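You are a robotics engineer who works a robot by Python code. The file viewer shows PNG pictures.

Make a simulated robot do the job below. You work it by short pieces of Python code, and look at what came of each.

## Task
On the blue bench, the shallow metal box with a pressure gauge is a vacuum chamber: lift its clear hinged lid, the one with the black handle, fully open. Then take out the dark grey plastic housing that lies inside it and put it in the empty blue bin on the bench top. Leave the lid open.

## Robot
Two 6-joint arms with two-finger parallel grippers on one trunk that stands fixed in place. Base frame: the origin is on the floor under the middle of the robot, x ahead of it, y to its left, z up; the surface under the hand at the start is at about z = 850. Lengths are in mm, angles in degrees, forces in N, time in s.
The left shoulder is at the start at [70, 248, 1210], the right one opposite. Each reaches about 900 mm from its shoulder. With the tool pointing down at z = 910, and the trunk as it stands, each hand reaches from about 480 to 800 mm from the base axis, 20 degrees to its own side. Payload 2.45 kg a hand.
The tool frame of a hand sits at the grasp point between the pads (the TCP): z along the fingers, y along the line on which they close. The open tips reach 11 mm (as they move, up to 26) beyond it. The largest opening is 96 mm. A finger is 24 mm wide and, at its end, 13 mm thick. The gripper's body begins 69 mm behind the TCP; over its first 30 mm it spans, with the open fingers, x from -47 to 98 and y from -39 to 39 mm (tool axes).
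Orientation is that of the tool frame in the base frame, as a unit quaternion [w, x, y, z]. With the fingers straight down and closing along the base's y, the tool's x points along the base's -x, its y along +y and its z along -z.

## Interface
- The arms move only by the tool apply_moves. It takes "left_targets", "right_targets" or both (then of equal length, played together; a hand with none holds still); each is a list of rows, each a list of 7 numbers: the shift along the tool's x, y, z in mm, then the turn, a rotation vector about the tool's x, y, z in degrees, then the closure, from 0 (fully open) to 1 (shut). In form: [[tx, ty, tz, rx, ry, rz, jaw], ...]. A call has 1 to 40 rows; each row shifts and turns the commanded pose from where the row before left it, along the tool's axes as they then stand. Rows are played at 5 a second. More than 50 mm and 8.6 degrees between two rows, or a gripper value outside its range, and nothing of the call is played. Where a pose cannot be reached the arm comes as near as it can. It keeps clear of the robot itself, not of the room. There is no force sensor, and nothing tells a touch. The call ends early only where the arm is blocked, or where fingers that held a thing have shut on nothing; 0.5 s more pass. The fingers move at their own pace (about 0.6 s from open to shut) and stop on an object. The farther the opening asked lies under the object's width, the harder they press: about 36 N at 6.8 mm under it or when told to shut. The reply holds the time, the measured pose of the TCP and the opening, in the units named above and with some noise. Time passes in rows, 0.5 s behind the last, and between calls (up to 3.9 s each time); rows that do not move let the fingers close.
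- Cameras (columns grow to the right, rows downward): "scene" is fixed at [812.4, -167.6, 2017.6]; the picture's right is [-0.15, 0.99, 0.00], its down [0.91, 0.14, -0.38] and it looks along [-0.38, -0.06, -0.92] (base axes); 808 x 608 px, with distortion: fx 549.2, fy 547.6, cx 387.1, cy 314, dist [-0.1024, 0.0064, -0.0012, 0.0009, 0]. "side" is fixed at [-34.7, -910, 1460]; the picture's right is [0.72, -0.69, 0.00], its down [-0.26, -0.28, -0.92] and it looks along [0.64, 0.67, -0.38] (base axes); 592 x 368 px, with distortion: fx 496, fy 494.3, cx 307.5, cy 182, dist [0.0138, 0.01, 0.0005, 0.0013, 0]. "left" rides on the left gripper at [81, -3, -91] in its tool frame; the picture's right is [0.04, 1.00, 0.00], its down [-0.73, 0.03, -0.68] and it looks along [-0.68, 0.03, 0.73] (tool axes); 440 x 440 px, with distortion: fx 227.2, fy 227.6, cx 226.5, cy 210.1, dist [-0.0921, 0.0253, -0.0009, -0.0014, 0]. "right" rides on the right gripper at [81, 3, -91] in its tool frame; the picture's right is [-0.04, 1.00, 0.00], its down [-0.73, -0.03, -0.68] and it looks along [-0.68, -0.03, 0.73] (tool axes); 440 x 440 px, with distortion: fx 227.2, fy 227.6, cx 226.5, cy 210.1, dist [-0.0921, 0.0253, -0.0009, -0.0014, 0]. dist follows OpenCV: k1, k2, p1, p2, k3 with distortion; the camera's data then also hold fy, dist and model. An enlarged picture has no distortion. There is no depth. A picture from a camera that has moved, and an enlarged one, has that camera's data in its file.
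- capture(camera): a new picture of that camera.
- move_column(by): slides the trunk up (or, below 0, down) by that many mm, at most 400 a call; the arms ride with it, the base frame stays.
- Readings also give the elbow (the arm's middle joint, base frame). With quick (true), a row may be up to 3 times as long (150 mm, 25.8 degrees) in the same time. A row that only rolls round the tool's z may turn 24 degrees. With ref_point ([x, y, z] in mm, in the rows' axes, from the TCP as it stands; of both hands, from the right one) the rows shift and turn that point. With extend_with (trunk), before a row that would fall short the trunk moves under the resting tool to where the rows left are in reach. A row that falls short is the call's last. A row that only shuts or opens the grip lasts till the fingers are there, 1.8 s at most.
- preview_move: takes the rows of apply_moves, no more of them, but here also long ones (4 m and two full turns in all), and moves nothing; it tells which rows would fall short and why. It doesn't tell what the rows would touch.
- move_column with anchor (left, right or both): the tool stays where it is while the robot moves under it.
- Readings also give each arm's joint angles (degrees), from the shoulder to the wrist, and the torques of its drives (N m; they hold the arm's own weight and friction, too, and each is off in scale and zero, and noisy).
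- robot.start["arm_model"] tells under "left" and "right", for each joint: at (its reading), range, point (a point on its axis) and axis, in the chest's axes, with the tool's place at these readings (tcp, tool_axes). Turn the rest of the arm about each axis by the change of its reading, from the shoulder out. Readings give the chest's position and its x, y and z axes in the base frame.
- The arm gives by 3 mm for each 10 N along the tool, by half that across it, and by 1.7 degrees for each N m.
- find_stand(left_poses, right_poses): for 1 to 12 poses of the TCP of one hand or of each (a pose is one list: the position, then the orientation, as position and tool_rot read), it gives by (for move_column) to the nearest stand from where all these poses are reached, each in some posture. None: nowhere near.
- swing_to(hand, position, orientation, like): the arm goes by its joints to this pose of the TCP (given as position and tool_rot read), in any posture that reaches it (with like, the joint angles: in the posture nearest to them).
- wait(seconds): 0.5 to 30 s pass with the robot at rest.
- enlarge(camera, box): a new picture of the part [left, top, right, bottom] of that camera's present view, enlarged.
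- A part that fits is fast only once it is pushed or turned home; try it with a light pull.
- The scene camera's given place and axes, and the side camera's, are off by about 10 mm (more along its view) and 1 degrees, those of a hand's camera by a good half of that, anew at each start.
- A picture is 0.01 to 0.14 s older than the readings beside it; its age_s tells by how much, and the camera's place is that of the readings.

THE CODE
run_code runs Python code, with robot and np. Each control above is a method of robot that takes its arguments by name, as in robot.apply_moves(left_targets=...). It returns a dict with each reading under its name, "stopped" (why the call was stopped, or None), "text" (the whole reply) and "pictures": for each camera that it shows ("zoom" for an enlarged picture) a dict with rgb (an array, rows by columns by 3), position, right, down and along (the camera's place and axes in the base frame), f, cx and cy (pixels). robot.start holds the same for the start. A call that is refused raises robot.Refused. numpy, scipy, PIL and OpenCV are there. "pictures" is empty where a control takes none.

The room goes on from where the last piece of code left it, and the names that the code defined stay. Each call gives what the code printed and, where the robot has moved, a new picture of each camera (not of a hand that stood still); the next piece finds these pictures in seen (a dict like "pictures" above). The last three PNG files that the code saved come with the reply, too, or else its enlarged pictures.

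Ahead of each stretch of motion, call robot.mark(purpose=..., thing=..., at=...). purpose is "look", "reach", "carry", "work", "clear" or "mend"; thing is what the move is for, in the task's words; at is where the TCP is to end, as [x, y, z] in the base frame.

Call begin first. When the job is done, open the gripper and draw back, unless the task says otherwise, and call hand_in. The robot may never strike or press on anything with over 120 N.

Request:
begin()

```text
The code runs in /workdir/runs/start0.
clock: 0.0
left_position: [564.2, 248.5, 1266.0]
left_tool_rot: [-0.001, -0.001, 1.0, -0.001]
left_finger_gap: 96.0
left_joint angles: [155.7, 0.0, 0.0, 83.5, 0.0, -72.1, 0.0]
left_joint torques: [16.32, -0.04, -0.81, -7.16, 0.06, -0.08, -0.11]
left_elbow: [254.5, 245.6, 1539.5]
right_position: [564.1, -248.7, 1323.4]
right_tool_rot: [-0.001, -0.001, 1.0, 0.001]
right_finger_gap: 96.0
right_joint angles: [156.9, 0.0, 0.0, 74.7, 0.0, -82.1, 0.0]
right_joint torques: [19.12, -1.99, 1.04, -7.13, 0.17, 0.1, 0.02]
right_elbow: [247.4, -249.9, 1544.0]
trunk travel left (down, up): [-694.0, 146.0]
chest position: [4.3, 0.4, 1209.3]
chest axes: [[1.0, 0.0, -0.0037], [0.0, 1.0, 0.0], [0.0037, 0.0, 1.0]]
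at 0 s; pictures: scene, right, left, side
```

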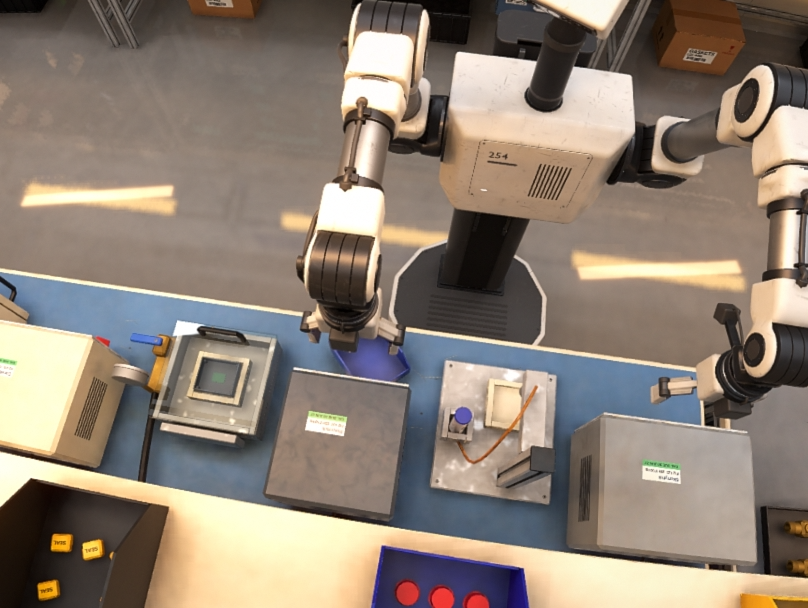

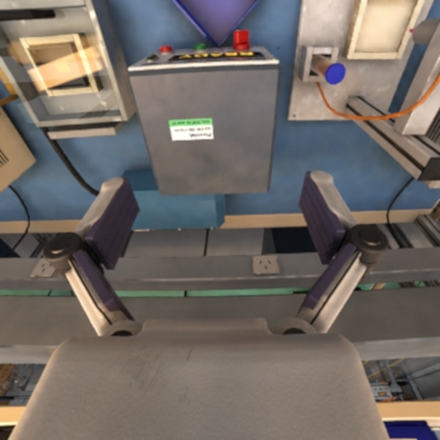

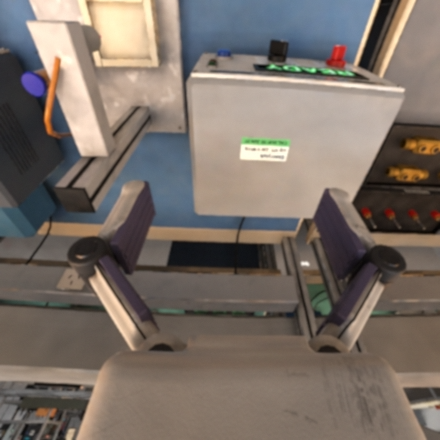

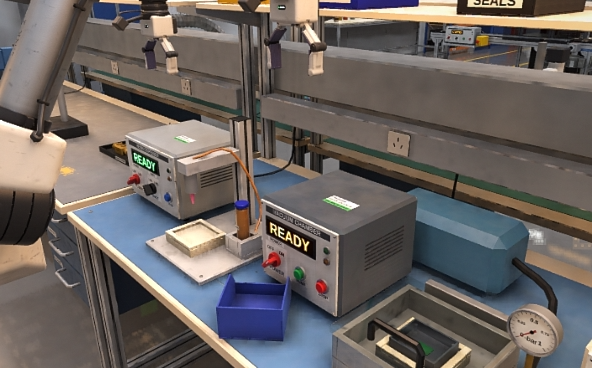

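```python
import json
print(robot.start.keys())
print(robot.start['arm_model'])
from PIL import Image
def sv(p,n): Image.fromarray(np.asarray(p['rgb']).astype(np.uint8)).save(n)
Z={}
Z['s1']=robot.enlarge(camera='scene',box=[100,300,300,460])['pictures']['zoom']
Z['d1']=robot.enlarge(camera='side',box=[320,240,592,368])['pictures']['zoom']
Z['r1']=robot.enlarge(camera='right',box=[0,0,160,160])['pictures']['zoom']
for k,p in Z.items():
    print(k,{a:(b if a!='rgb' else b.shape) for a,b in p.items()}); sv(p,k+'.png')
print({a:(b if a!='rgb' else b.shape) for a,b in robot.start['pictures']['scene'].items()})
```

```text
dict_keys(['stopped', 'text', 'clock', 'left_position', 'left_tool_rot', 'left_finger_gap', 'left_joint angles', 'left_joint torques', 'left_elbow', 'right_position', 'right_tool_rot', 'right_finger_gap', 'right_joint angles', 'right_joint torques', 'right_elbow', 'trunk travel left (down, up)', 'chest position', 'chest axes', 'pictures', 'arm_model'])
{'left': {'at': [155.74, 0.0, 0.0, 83.53, 0.0, -72.05, 0.0], 'range': [[-66.0, 170.0], [-23.0, 147.0], [0.0, 0.0], [2.0, 144.0], [-164.0, 164.0], [-115.0, 115.0], [-172.0, 172.0]], 'point': [[65.6, 175.9, 0.5], [65.6, 248.2, 0.5], [111.5, 248.3, 103.4], [247.0, 248.3, 331.0], [351.3, 248.3, 330.5], [553.1, 248.3, 266.5], [553.4, 248.3, 211.5]], 'axis': [[0.0, -1.0, 0.0], [-0.9132, 0.0, 0.4076], [0.0, 0.0, 0.0], [0.0, 1.0, -0.0001], [-0.9533, 0.0, 0.3022], [0.0, -1.0, 0.0], [-0.0063, 0.0, 1.0]], 'slides': [False, False, False, False, False, False, False], 'tcp': [554.3, 248.3, 59.9], 'tool_axes': [[-1.0, 0.0, -0.0063], [0.0, 1.0, 0.0], [0.0063, 0.0, -1.0]]}, 'right': {'at': [156.93, 0.0, 0.0, 74.71, -0.01, -82.06, 0.0], 'range': [[-66.0, 170.0], [-23.0, 147.0], [0.0, 0.0], [2.0, 144.0], [-164.0, 164.0], [-115.0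, 115.0], [-172.0, 172.0]], 'point': [[65.6, -175.9, 0.5], [65.6, -248.2, 0.5], [109.4, -248.2, 104.4], [240.1, -248.2, 334.7], [342.9, -248.2, 352.3], [552.7, -248.3, 324.4], [553.0, -248.3, 269.4]], 'axis': [[0.0, -1.0, 0.0], [0.9215, 0.0, -0.3885], [0.0, 0.0, 0.0], [0.0, 1.0, 0.0001], [0.9913, 0.0, -0.1318], [0.0, -1.0, 0.0], [0.0064, 0.0, -1.0]], 'slides': [False, False, False, False, False, False, False], 'tcp': [554.0, -248.3, 117.8], 'tool_axes': [[-1.0, 0.0, -0.0064], [0.0, 1.0, 0.0], [0.0064, 0.0, -1.0]]}}
s1 {'position': array([ 812.4, -167.6, 2017.6]), 'right': array([-0.1534,  0.9882,  0.    ]), 'down': array([ 0.9128,  0.1417, -0.3831]), 'along': array([-0.3785, -0.0587, -0.9237]), 'f': 2004.4, 'cx': 1109.0, 'cy': 52.2, 'age_s': 0.028, 'rgb': (609, 808, 3)}
d1 {'position': array([ -34.7, -910. , 1460. ]), 'right': array([ 0.723 , -0.6909,  0.    ]), 'down': array([-0.2632, -0.2754, -0.9246]), 'along': array([ 0.6388,  0.6685, -0.3809]), 'f': 1088.5, 'cx': -27.3, 'cy': -53.7, 'age_s': 0.024, 'rgb': (373, 592, 3)}
r1 {'position': array([ 482.9, -245.6, 1414.1]), 'right': array([0.0401, 0.9992, 0.001 ]), 'down': array([ 0.7343, -0.0302,  0.6782]), 'along': array([ 0.6776, -0.0263, -0.7349]), 'f': 561.9, 'cx': 606.0, 'cy': 563.0, 'age_s': 0.048, 'rgb': (440, 440, 3)}
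{'position': array([ 812.4, -167.6, 2017.6]), 'right': array([-0.1534,  0.9882,  0.    ]), 'down': array([ 0.9128,  0.1417, -0.3831]), 'along': array([-0.3785, -0.0587, -0.9237]), 'f': 549.2, 'cx': 387.1, 'cy': 314.0, 'fy': 547.6, 'dist': array([-0.1024,  0.0064, -0.0012,  0.0009,  0.    ]), 'model': 'radial', 'age_s': 0.028, 'rgb': (608, 808, 3)}
at 0 s; pictures: s1.png, d1.png, r1.png
```

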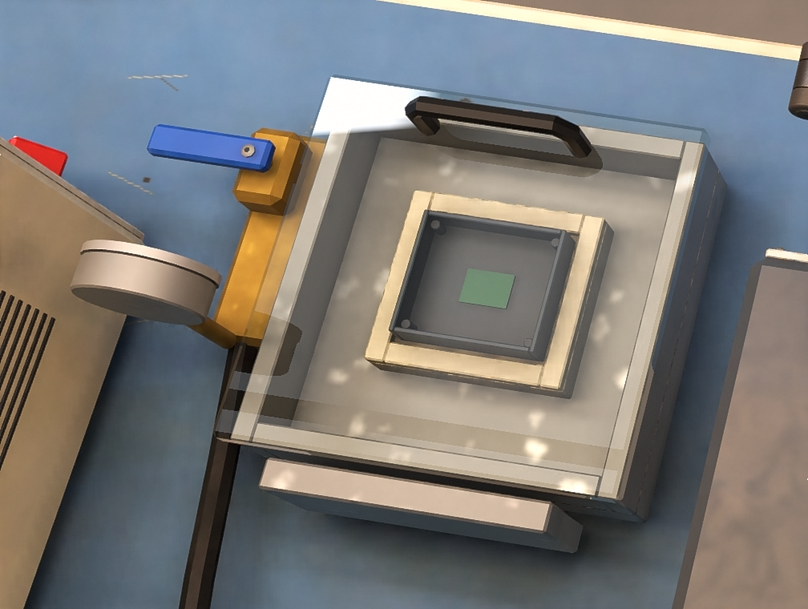

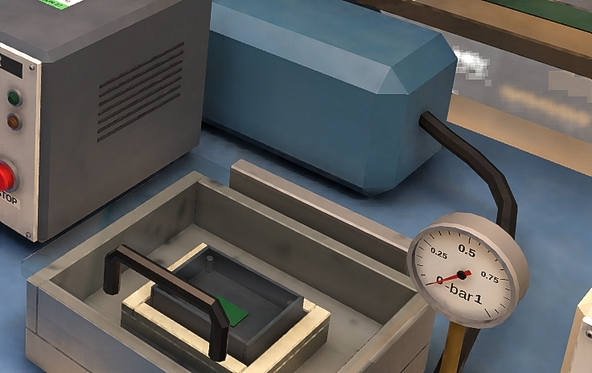

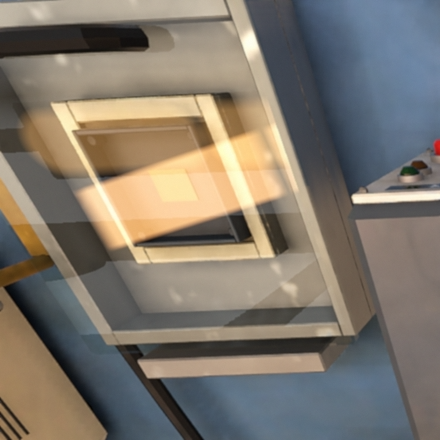

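```python
Z['s2']=robot.enlarge(camera='scene',box=[170,310,290,400])['pictures']['zoom']
Z['d2']=robot.enlarge(camera='side',box=[325,275,475,368])['pictures']['zoom']
Z['d3']=robot.enlarge(camera='side',box=[190,240,360,345])['pictures']['zoom']
for k in ['s2','d2','d3']:
    p=Z[k];print(k,{a:(b if a!='rgb' else b.shape) for a,b in p.items()}); sv(p,k+'.png')
```

```text
s2 {'position': array([ 812.4, -167.6, 2017.6]), 'right': array([-0.1534,  0.9882,  0.    ]), 'down': array([ 0.9128,  0.1417, -0.3831]), 'along': array([-0.3785, -0.0587, -0.9237]), 'f': 3570.8, 'cx': 1441.5, 'cy': 31.2, 'age_s': 0.028, 'rgb': (609, 808, 3)}
d2 {'position': array([ -34.7, -910. , 1460. ]), 'right': array([ 0.723 , -0.6909,  0.    ]), 'down': array([-0.2632, -0.2754, -0.9246]), 'along': array([ 0.6388,  0.6685, -0.3809]), 'f': 1964.5, 'cx': -68.8, 'cy': -366.2, 'age_s': 0.024, 'rgb': (373, 592, 3)}
d3 {'position': array([ -34.7, -910. , 1460. ]), 'right': array([ 0.723 , -0.6909,  0.    ]), 'down': array([-0.2632, -0.2754, -0.9246]), 'along': array([ 0.6388,  0.6685, -0.3809]), 'f': 1727.3, 'cx': 409.2, 'cy': -198.9, 'age_s': 0.024, 'rgb': (373, 592, 3)}
at 0 s; pictures: s2.png, d2.png, d3.png
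```

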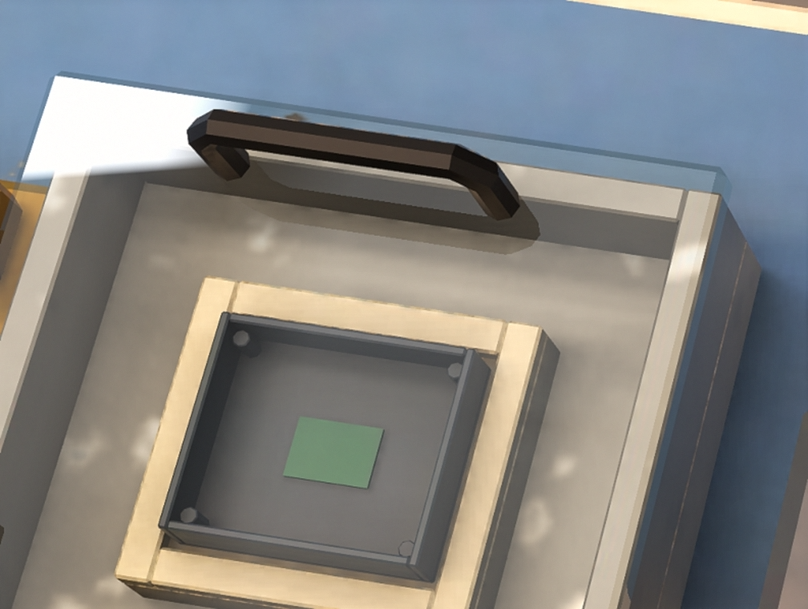

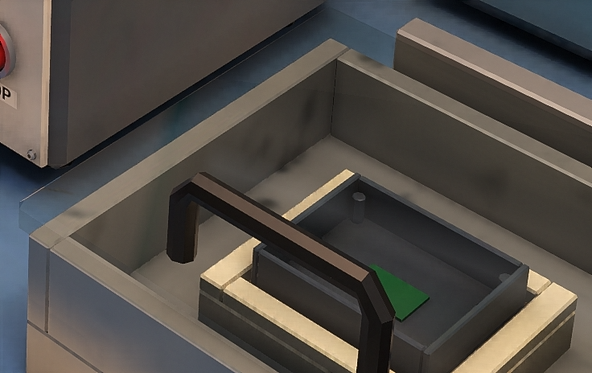

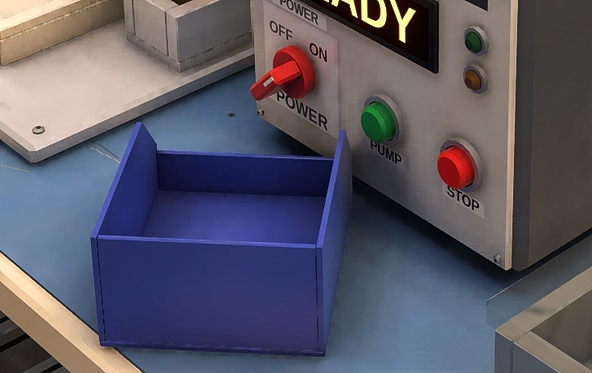

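```python
import cv2
from scipy.spatial.transform import Rotation as Rot
from scipy.optimize import least_squares
np.set_printoptions(precision=1,suppress=True,linewidth=150)
def nrm(p,u,v):
    if 'dist' in p and p['dist'] is not None:
        K=np.array([[p['f'],0,p['cx']],[0,p.get('fy',p['f']),p['cy']],[0,0,1]])
        x=cv2.undistortPoints(np.array([[[u,v]]],float),K,np.array(p['dist'],float))[0,0]
    else: x=np.array([(u-p['cx'])/p['f'],(v-p['cy'])/p['f']])
    return np.array([x[0],x[1],1.])
def CR(p): return np.array([p['right'],p['down'],p['along']]).T
def ray(p,u,v):
    d=CR(p)@nrm(p,u,v); return np.array(p['position'],float),d/np.linalg.norm(d)
def tri(obs):
    A=np.zeros((3,3));b=np.zeros(3);rs=[]
    for p,u,v in obs:
        o,d=ray(Z[p] if isinstance(p,str) else p,u,v);M=np.eye(3)-np.outer(d,d);A+=M;b+=M@o;rs.append((o,M))
    X=np.linalg.solve(A,b);return X,np.array([np.linalg.norm(M@(X-o)) for o,M in rs])
def onz(p,u,v,z):
    o,d=ray(Z[p] if isinstance(p,str) else p,u,v);return o+d*(z-o[2])/d[2]
def proj(p,X):
    p=Z[p] if isinstance(p,str) else p
    X=np.atleast_2d(np.array(X,float));c=(X-p['position'])@CR(p)
    K=np.array([[p['f'],0,p['cx']],[0,p.get('fy',p['f']),p['cy']],[0,0,1]])
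    return cv2.projectPoints(c,np.zeros(3),np.zeros(3),K,np.array(p.get('dist',np.zeros(5)),float))[0][:,0]
for k in ['scene','side','right','left']: Z[k+'0']=robot.start['pictures'][k]
P={
'wall_nl':[('s2',720,194),('d2',29,236)],
'wall_fl':[('s1',617,500),('d2',331,39),('r1',355,337)],
'nest_nr':[('s2',205,278),('r1',52,102)],
'nest_nl':[('s2',541,327),('d2',200,275),('r1',213,94)],
'nest_fl':[('s1',560,388),('d2',348,170),('r1',273,256)],
'nest_fr':[('s2',116,576),('d2',577,294),('r1',137,263)],
'h_nr':[('s2',224,313),('d2',426,352)],
'h_nl':[('s2',472,348),('d2',254,249)],
'h_fl':[('s2',415,565),('d2',357,173)],
'h_fr':[('s2',160,527),('d2',529,266)],
'stop_nl':[('s1',552,503),('d2',397,33),('r1',320,352)],
'stop_fl':[('s1',543,531),('d2',415,18),('r1',326,370)],
'stop_nr':[('s1',267,459),('r1',138,359)],
'stop_fr':[('s1',259,487),('r1',149,378)],
'hand_l':[('s2',455,155),('d2',199,176)],
'hand_r':[('s2',211,121),('d2',368,276)],
}
for k,o in P.items(): print(k,*tri(o))
Z['s3']=robot.enlarge(camera='scene',box=[290,310,450,430])['pictures']['zoom']
Z['r2']=robot.enlarge(camera='right',box=[120,0,300,180])['pictures']['zoom']
Z['s4']=robot.enlarge(camera='scene',box=[250,330,590,540])['pictures']['zoom']
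for k in ['s3','r2','s4']: sv(Z[k],k+'.png')
```

```text
wall_nl [ 453.1 -461.1  915.9] [1.8 1.8]
wall_fl [ 661.  -465.1  919.2] [4.5 2.9 6. ]
nest_nr [ 500.6 -630.2  903.9] [5.4 5.4]
nest_nl [ 499.6 -516.   902.2] [4.7 2.3 4.9]
nest_fl [ 601.4 -517.4  902.3] [5.7 1.8 6.3]
nest_fr [ 601.5 -630.3  904. ] [5.8 2.2 6.4]
h_nr [ 517.4 -611.5  913.3] [1.4 1.4]
h_nl [ 516.6 -529.   913.6] [1.4 1.4]
h_fl [ 589.  -528.9  913.3] [0.9 0.9]
h_fr [ 589.7 -612.3  913. ] [0.5 0.5]
stop_nl [ 669.2 -494.9  932.5] [4.2 2.  5. ]
stop_fl [ 684.4 -495.   934. ] [4.  2.4 4.9]
stop_nr [ 669.7 -653.8  934.6] [5.5 5.5]
stop_fr [ 685.3 -651.8  937.7] [5.3 5.3]
hand_l [ 473.  -530.6  974.8] [0.9 0.9]
hand_r [ 473.4 -608.8  974.4] [1.2 1.2]
at 0 s; pictures: s3.png, r2.png, s4.png
```

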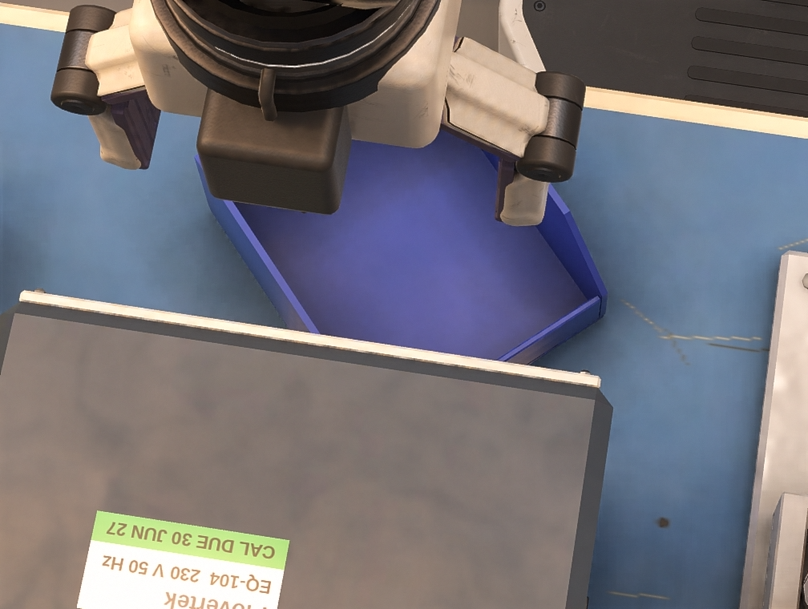

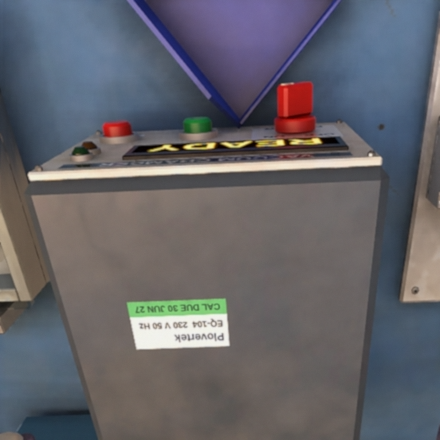

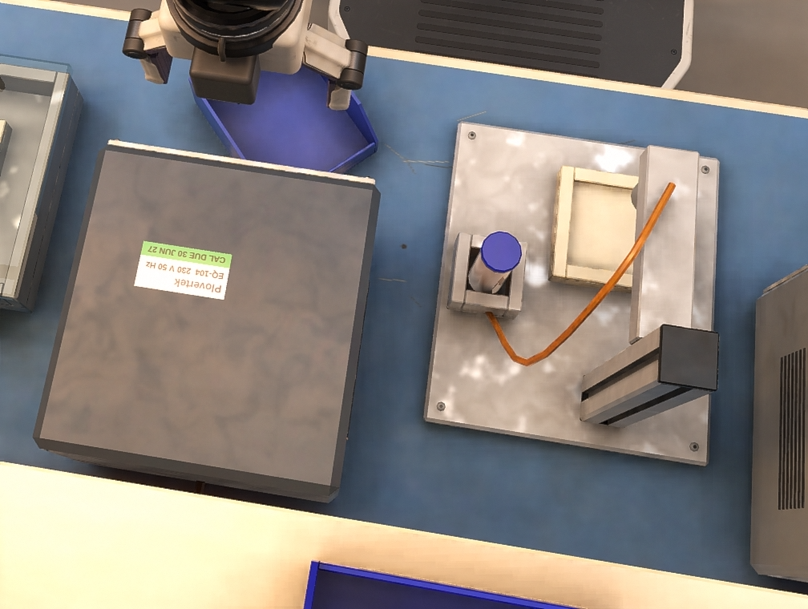

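```python
Z['d4']=robot.enlarge(camera='side',box=[235,0,365,82])['pictures']['zoom']
Z['d5']=robot.enlarge(camera='side',box=[100,0,230,82])['pictures']['zoom']
Z['s5']=robot.enlarge(camera='scene',box=[630,300,808,434])['pictures']['zoom']
from PIL import ImageDraw
def ov(k,pts,name,lines=(),sc=1):
    p=Z[k] if isinstance(k,str) else k
    im=Image.fromarray(np.asarray(p['rgb']).astype(np.uint8))
    if sc!=1: im=im.resize((int(im.width*sc),int(im.height*sc)),Image.LANCZOS)
    d=ImageDraw.Draw(im)
    f=lambda X:(proj(p,X)+.5)*sc-.5
    if len(pts):
        for u,v in f(pts): d.ellipse([u-2,v-2,u+2,v+2],outline=(255,0,0))
    for L in lines: d.line([tuple(x) for x in f(L)],fill=(0,255,0))
    im.save(name)
def tips(t): return [np.array(t)+[a,b,-11] for a in(-12,12) for b in(-61,-48,48,61)]
T=tips(robot.start['right_position'])+tips(robot.start['left_position'])
ov('d4',T,'a.png',sc=2);ov('d5',T,'b.png',sc=2);ov('s3',T,'c.png')
print(proj('d4',T[:8]),proj('d5',T[8:]),proj('s3',T[:8]),proj('s5',T[8:]))
```

```text
[[356.  332.3]
 [331.6 327.8]
 [166.2 297.5]
 [145.6 293.7]
 [401.7 324.4]
 [377.3 320.1]
 [211.5 290.8]
 [190.8 287.2]] [[308.5 320.8]
 [296.2 317.8]
 [210.4 296.5]
 [199.5 293.8]
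 [349.1 315.5]
 [336.6 312.5]
 [249.9 291.7]
 [238.8 289.1]] [[126.3  65.7]
 [172.6  72.4]
 [517.4 122.6]
 [564.5 129.4]
 [108.4 146.7]
 [155.2 153.6]
 [504.1 205. ]
 [551.8 212. ]] [[105.4 367.2]
 [142.  372.6]
 [415.  412.7]
 [452.2 418.2]
 [107.8 432. ]
 [144.9 437.5]
 [421.1 478.5]
 [458.8 484.2]]
at 0 s; pictures: a.png, b.png, c.png
```

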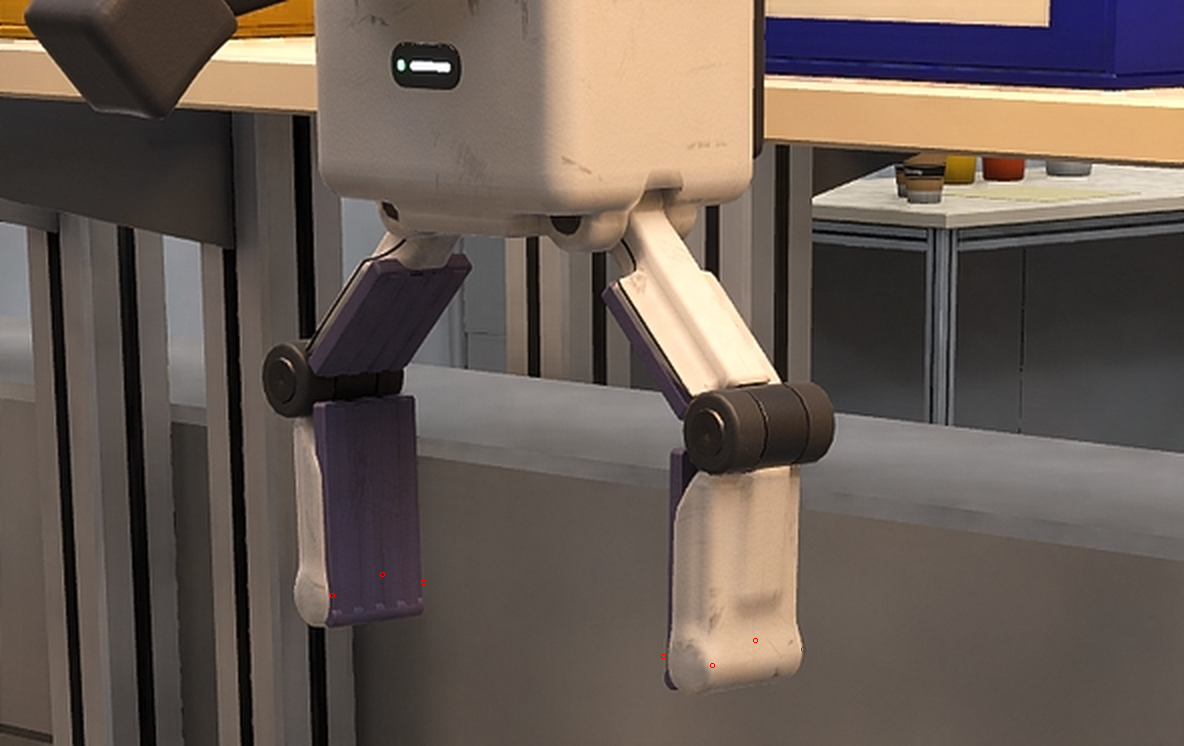

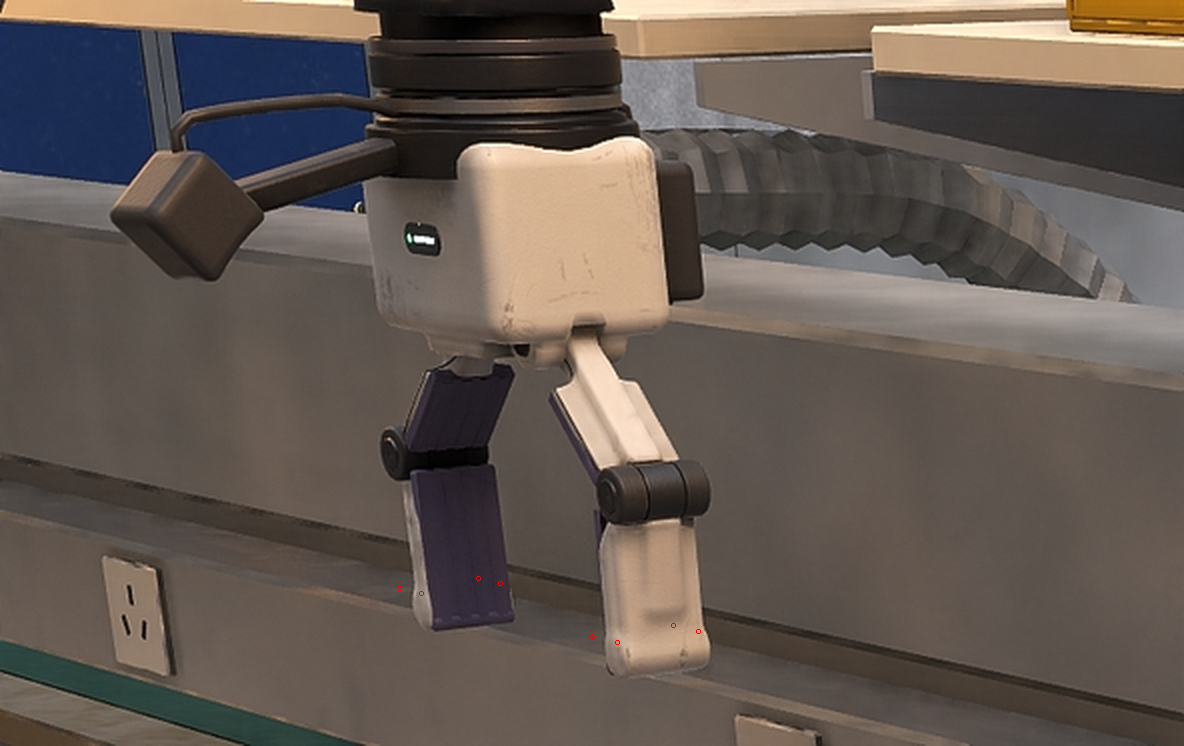

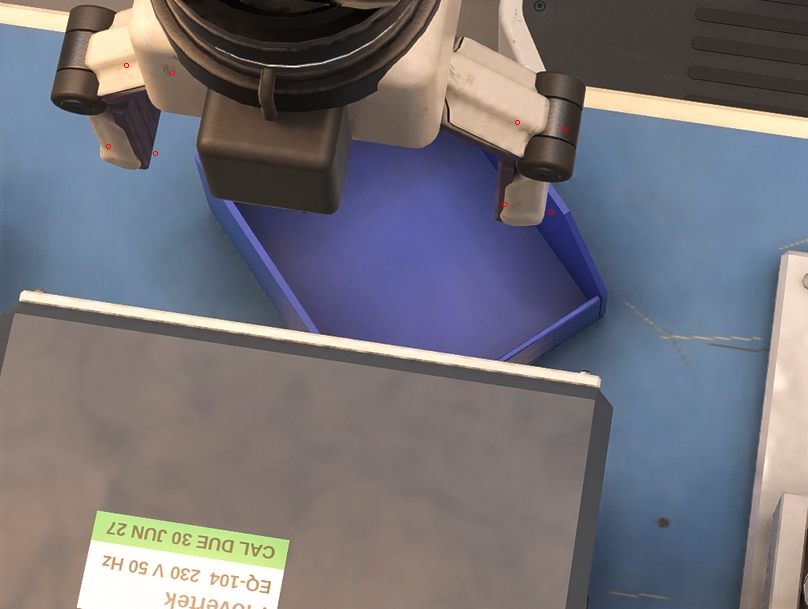

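```python
ov('s5',T,'a.png')
Z['d6']=robot.enlarge(camera='side',box=[130,140,430,330])['pictures']['zoom']
Z['r3']=robot.enlarge(camera='right',box=[100,0,340,240])['pictures']['zoom']
ov('d6',[],'b.png',sc=2);ov('r3',[],'c.png',sc=2)
```

```text
at 0 s; pictures: a.png, b.png, c.png
```

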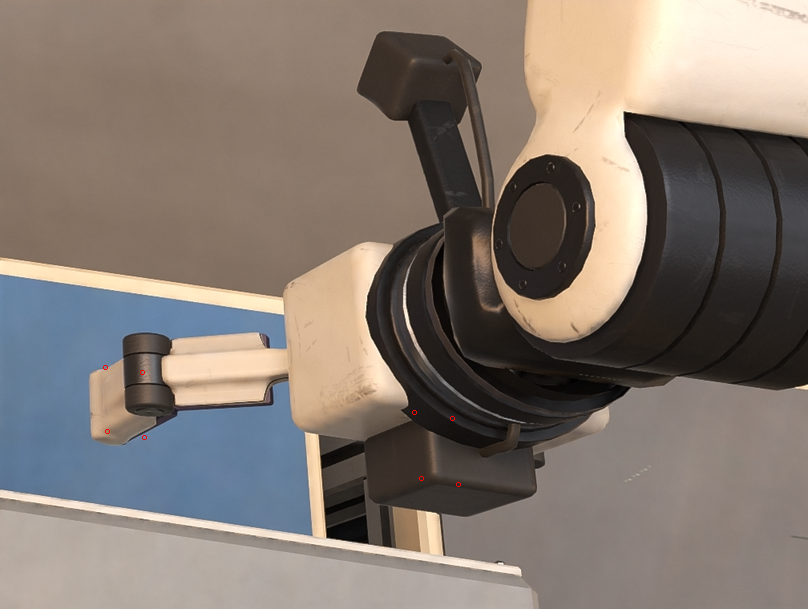

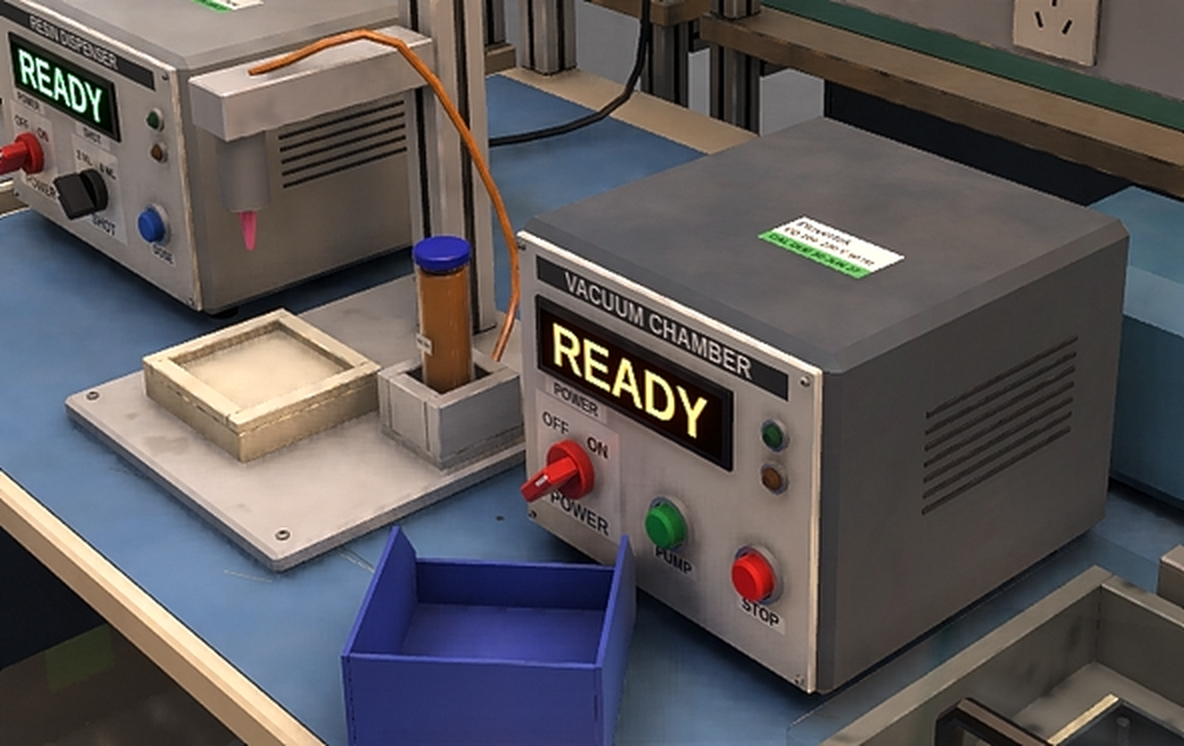

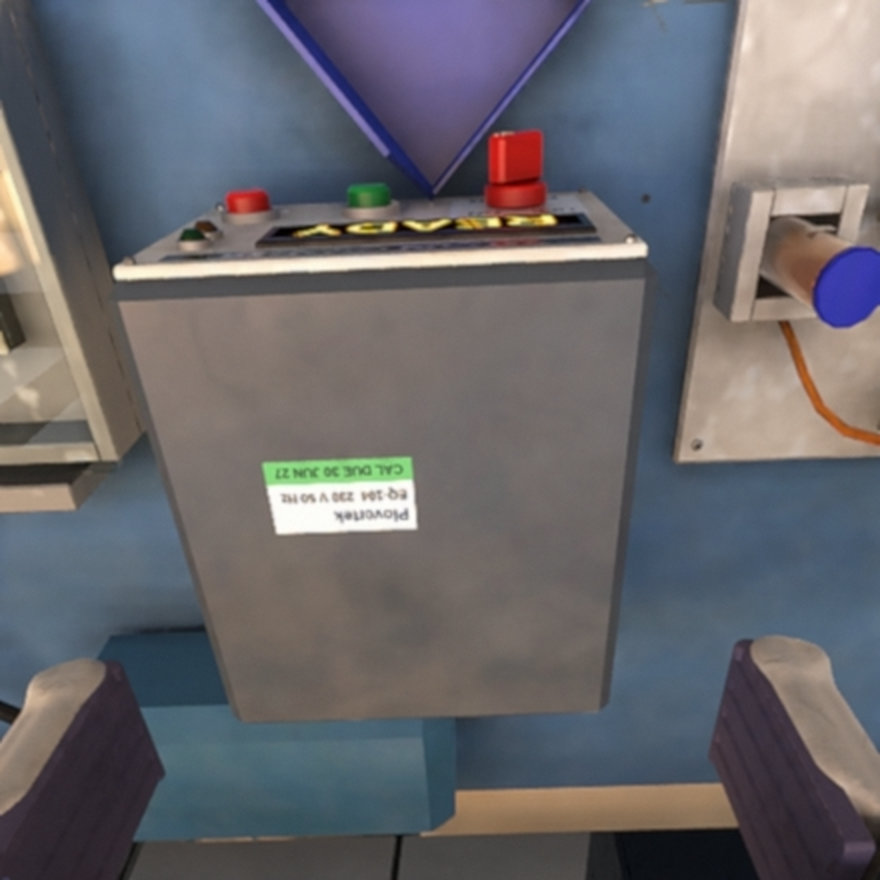

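```python
def h(k,u,v,sc=2): return (k,(u+.5)/sc-.5,(v+.5)/sc-.5)
def QR(q): return Rot.from_quat([q[1],q[2],q[3],q[0]]).as_matrix()
CAM={}  # picture -> camera name
def camof(k): return CAM.get(k) or ('side' if k=='side0' else {'s':'scene','d':'side','r':'right'}[k[0]])
P.update({
'lab_nr':[('s4',144,241),h('d6',861,278),h('r3',263,462)],
'lab_nl':[('s4',232,252),h('d6',758,235),h('r3',412,457)],
'lab_fl':[('s4',223,299),h('d6',803,217),h('r3',417,529)],
'lab_fr':[('s4',134,286),h('d6',905,258),h('r3',276,534)],
'dot':[('s4',404,246),h('d6',500,518),h('r3',646,199)],
'cap':[('s4',501,251),h('d6',442,247),h('r3',851,287)],
'scr1':[('s4',472,135),h('d6',283,534)],
'scr2':[('s4',441,406),h('r3',697,444)],
'scr3':[('s4',705,169),h('d6',93,396)],
'pan_r':[('s4',108,142),h('d6',817,371),h('r3',114,268)],
'pan_l':[('s4',375,179),h('d6',521,232),h('r3',646,243)],
})
tr=np.array(robot.start['right_position']);tl=np.array(robot.start['left_position'])
KN=[(tr+[-12,48,-11],h('d4',331,627)),(tr+[12,48,-11],h('d4',423,614)),(tr+[-12,-48,-11],h('d4',668,689)),
(tl+[-12,48,-11],h('d5',435,630)),(tl+[12,48,-11],h('d5',515,621)),(tl+[-12,-48,-11],h('d5',608,673)),
(tr+[12,-48,-11],('s3',148,168)),(tr+[12,48,-11],('s3',496,221)),(tl+[12,-48,-11],('s5',128,444)),
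(tr+[-12,-48,-11],h('r3',120,662)),(tr+[12,-48,-11],h('r3',164,772)),(tr+[-12,48,-11],h('r3',738,642)),(tr+[12,48,-11],h('r3',710,755))]
COR={c:np.zeros(6) for c in ['scene','side','right']}
def cor(k,C=None):
    C=C or COR; p=dict(Z[k]); c=C[camof(k)]; R0=CR(p)
    R=R0@Rot.from_rotvec(np.radians(c[3:])).as_matrix()
    p['position']=np.array(p['position'])+R0@c[:3]; p['right'],p['down'],p['along']=R.T; return p
SIG={'scene':0.0008,'side':0.001,'right':0.0025}
def BA(P,KN,extra=None):
    names=list(P); X0=np.array([tri(P[n])[0] for n in names]); cs=list(COR)
    NO={o:nrm(Z[o[0]],o[1],o[2])[:2] for n in names for o in P[n]}
    NO.update({o:nrm(Z[o[0]],o[1],o[2])[:2] for _,o in KN})
    def res(x):
        C={c:x[6*i:6*i+6] for i,c in enumerate(cs)}; X=x[18:].reshape(-1,3); r=[]
        pc={k:cor(k,C) for k in set(o[0] for o in NO)}
        for n,Xi in zip(names,X):
            for o in P[n]:
                p=pc[o[0]];c=(Xi-p['position'])@CR(p); r+=list((c[:2]/c[2]-NO[o])/SIG[camof(o[0])])
        for Xi,o in KN:
            p=pc[o[0]];c=(Xi-p['position'])@CR(p); r+=list((c[:2]/c[2]-NO[o])*c[2]/1.5)
        for c in cs:
            s=0.6 if c=='right' else 1
            r+=list(C[c]/(np.array([6,6,10,.7,.7,.7])*s))
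        if extra: r+=extra(dict(zip(names,X)))
        return np.array(r)
    s=least_squares(res,np.r_[np.concatenate([COR[c] for c in cs]),X0.ravel()],loss='soft_l1')
    for i,c in enumerate(cs): COR[c]=s.x[6*i:6*i+6]; print(c,np.round(COR[c],2).tolist())
    print('rms',np.sqrt(np.mean(s.fun**2)))
    out=dict(zip(names,s.x[18:].reshape(-1,3)))
    for n in names: print(n,out[n],tri([(cor(k),u,v) for k,u,v in P[n]])[1])
    return out
G=BA(P,KN)
```

```text
scene [2.0, -1.7, -7.03, 0.21, 0.04, 0.1]
side [2.41, 2.54, -2.56, 0.48, -0.21, 0.1]
right [4.62, 1.72, 1.33, 0.21, 0.27, 0.09]
rms 0.43525534516434455
wall_nl [ 449.7 -460.7  922.7] [0.3 0.3]
wall_fl [ 659.4 -460.9  923. ] [0.9 0.7 1.3]
nest_nr [ 498.4 -627.8  903.1] [0.1 0.1]
nest_nl [ 498.6 -512.3  905.5] [0.7 0.2 0.7]
nest_fl [ 600.3 -513.7  905.8] [1.2 0.6 0.9]
nest_fr [ 600.4 -626.8  906.3] [0.6 0.2 0.5]
h_nr [ 513.4 -611.   920.1] [0.4 0.4]
h_nl [ 512.9 -528.5  920.4] [0.2 0.2]
h_fl [ 585.4 -528.3  920.1] [0. 0.]
h_fr [ 585.8 -611.7  919.8] [0.2 0.2]
stop_nl [ 667.9 -491.   936.3] [0.2 0.4 0.5]
stop_fl [ 683.1 -491.1  937.8] [0.5 0.2 0.6]
stop_nr [ 668.1 -650.7  934.4] [0.1 0.1]
stop_fr [ 683.8 -648.7  937.6] [0.3 0.3]
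hand_l [ 469.4 -530.5  981. ] [0.4 0.4]
hand_r [ 469.4 -608.8  980.5] [0. 0.]
lab_nr [ 618.5 -337.8 1049.3] [0.4 0.9 0.5]
lab_nl [ 617.5 -268.  1051.1] [0.7 0.5 0.7]
lab_fl [ 653.1 -268.1 1050.3] [0.6 0.9 0.4]
lab_fr [ 653.5 -338.  1049.4] [0.3 0.5 0.5]
dot [ 546.5 -131.4  849.8] [0.2 0.3 0.5]
cap [569.8 -56.2 989.3] [0.5 0.5 0.8]
scr1 [433.9 -81.1 865.4] [0.2 0.2]
scr2 [685.4 -81.5 863.8] [0.1 0.1]
scr3 [433.9 140.2 865.1] [0.1 0.1]
pan_r [ 540.9 -383.4 1043.4] [1.5 0.8 1. ]
pan_l [ 540.4 -167.2 1043.6] [0.7 1.  0.7]
at 0 s; pictures: none, as the robot has not moved
```

```python
def T3(*obs): return tri([(cor(k),u,v) for k,u,v in obs])
def OZ(k,u,v,z): return onz(cor(k),u,v,z)
print('bin bottom back',OZ('d3',101,346,850),OZ('d3',326,356,850))
print('bin top back R',*T3(('d3',322,248),('s3',196,158)))
print('side top front L',*T3(('d3',139,122),('s3',567,212)))
print('side top front R',*T3(('d3',343,130),h('r3',387,154)))
print('low L',*T3(('d3',158,152),('s3',600,297)))
print('bottom front L',OZ('s3',606,314,850))
print('low R',OZ(*h('r3',433,195),885))
print('top back L',OZ('d3',92,237,920))
print('knob tip',*T3(h('d6',528,490),h('r3',516,134)))
print('green',*T3(h('d6',661,525),h('r3',368,186)))
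print('red',*T3(h('d6',749,577),h('r3',247,192)))
print('gauge',*T3(('d1',470,265),('s1',148,285)))
print('lid nl top',*T3(('s2',720,168),('d2',20,202)))
print('handle foot',*T3(('s2',503,210),('d2',181,255)))
print('socket',*T3(('side0',399,143),('right0',265,265)))
for z in (1300,1350,1400): print('shelf edge',z,OZ('scene0',0,451,z),OZ('scene0',400,527,z),OZ('side0',590,22,z),OZ('side0',330,9,z))
Z['s6']=robot.enlarge(camera='scene',box=[140,385,275,460])['pictures']['zoom']
Z['d7']=robot.enlarge(camera='side',box=[385,265,485,325])['pictures']['zoom']
Z['r4']=robot.enlarge(camera='right',box=[25,70,145,160])['pictures']['zoom']
ov('s6',[],'a.png',sc=1.5);ov('d7',[],'b.png',sc=2);ov('r4',[],'c.png',sc=2)
```

```text
bin bottom back [ 355.6 -263.1  850. ] [ 436.5 -351.5  850. ]
bin top back R [ 436.7 -350.6  917.7] [0.2 0.2]
side top front L [ 437.  -190.4  919. ] [0.3 0.3]
side top front R [ 516.  -277.2  918.9] [0.1 0.1]
low L [ 460.2 -172.   879.6] [0.2 0.2]
bottom front L [ 458.4 -168.4  850. ]
low R [ 536.8 -256.2  885. ]
top back L [ 355.2 -264.1  920. ]
knob tip [ 508.9 -211.2  919.6] [2.4 2.4]
green [ 528.7 -288.3  924.5] [0.8 0.8]
red [ 529.  -350.6  923.4] [1.1 1.1]
gauge [ 598.3 -714.2  999.6] [1.5 1.5]
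lid nl top [ 446.8 -458.   940.1] [0.3 0.3]
handle foot [ 470.9 -524.1  938.7] [0.7 0.7]
socket [1027.6 -152.1 1054.9] [0.7 0.7]
shelf edge 1300 [ 797.1 -707.2 1300. ] [ 796.6 -151.8 1300. ] [2297.  -148.6 1300. ] [2430.2 1469.  1300. ]
shelf edge 1350 [ 798.2 -669.8 1350. ] [ 797.7 -152.8 1350. ] [1561.8 -389.9 1350. ] [1653.1  717.8 1350. ]
shelf edge 1400 [ 799.3 -632.4 1400. ] [ 798.9 -153.7 1400. ] [ 826.7 -631.2 1400. ] [ 875.9  -33.4 1400. ]
at 0 s; pictures: a.png, b.png, c.png
```

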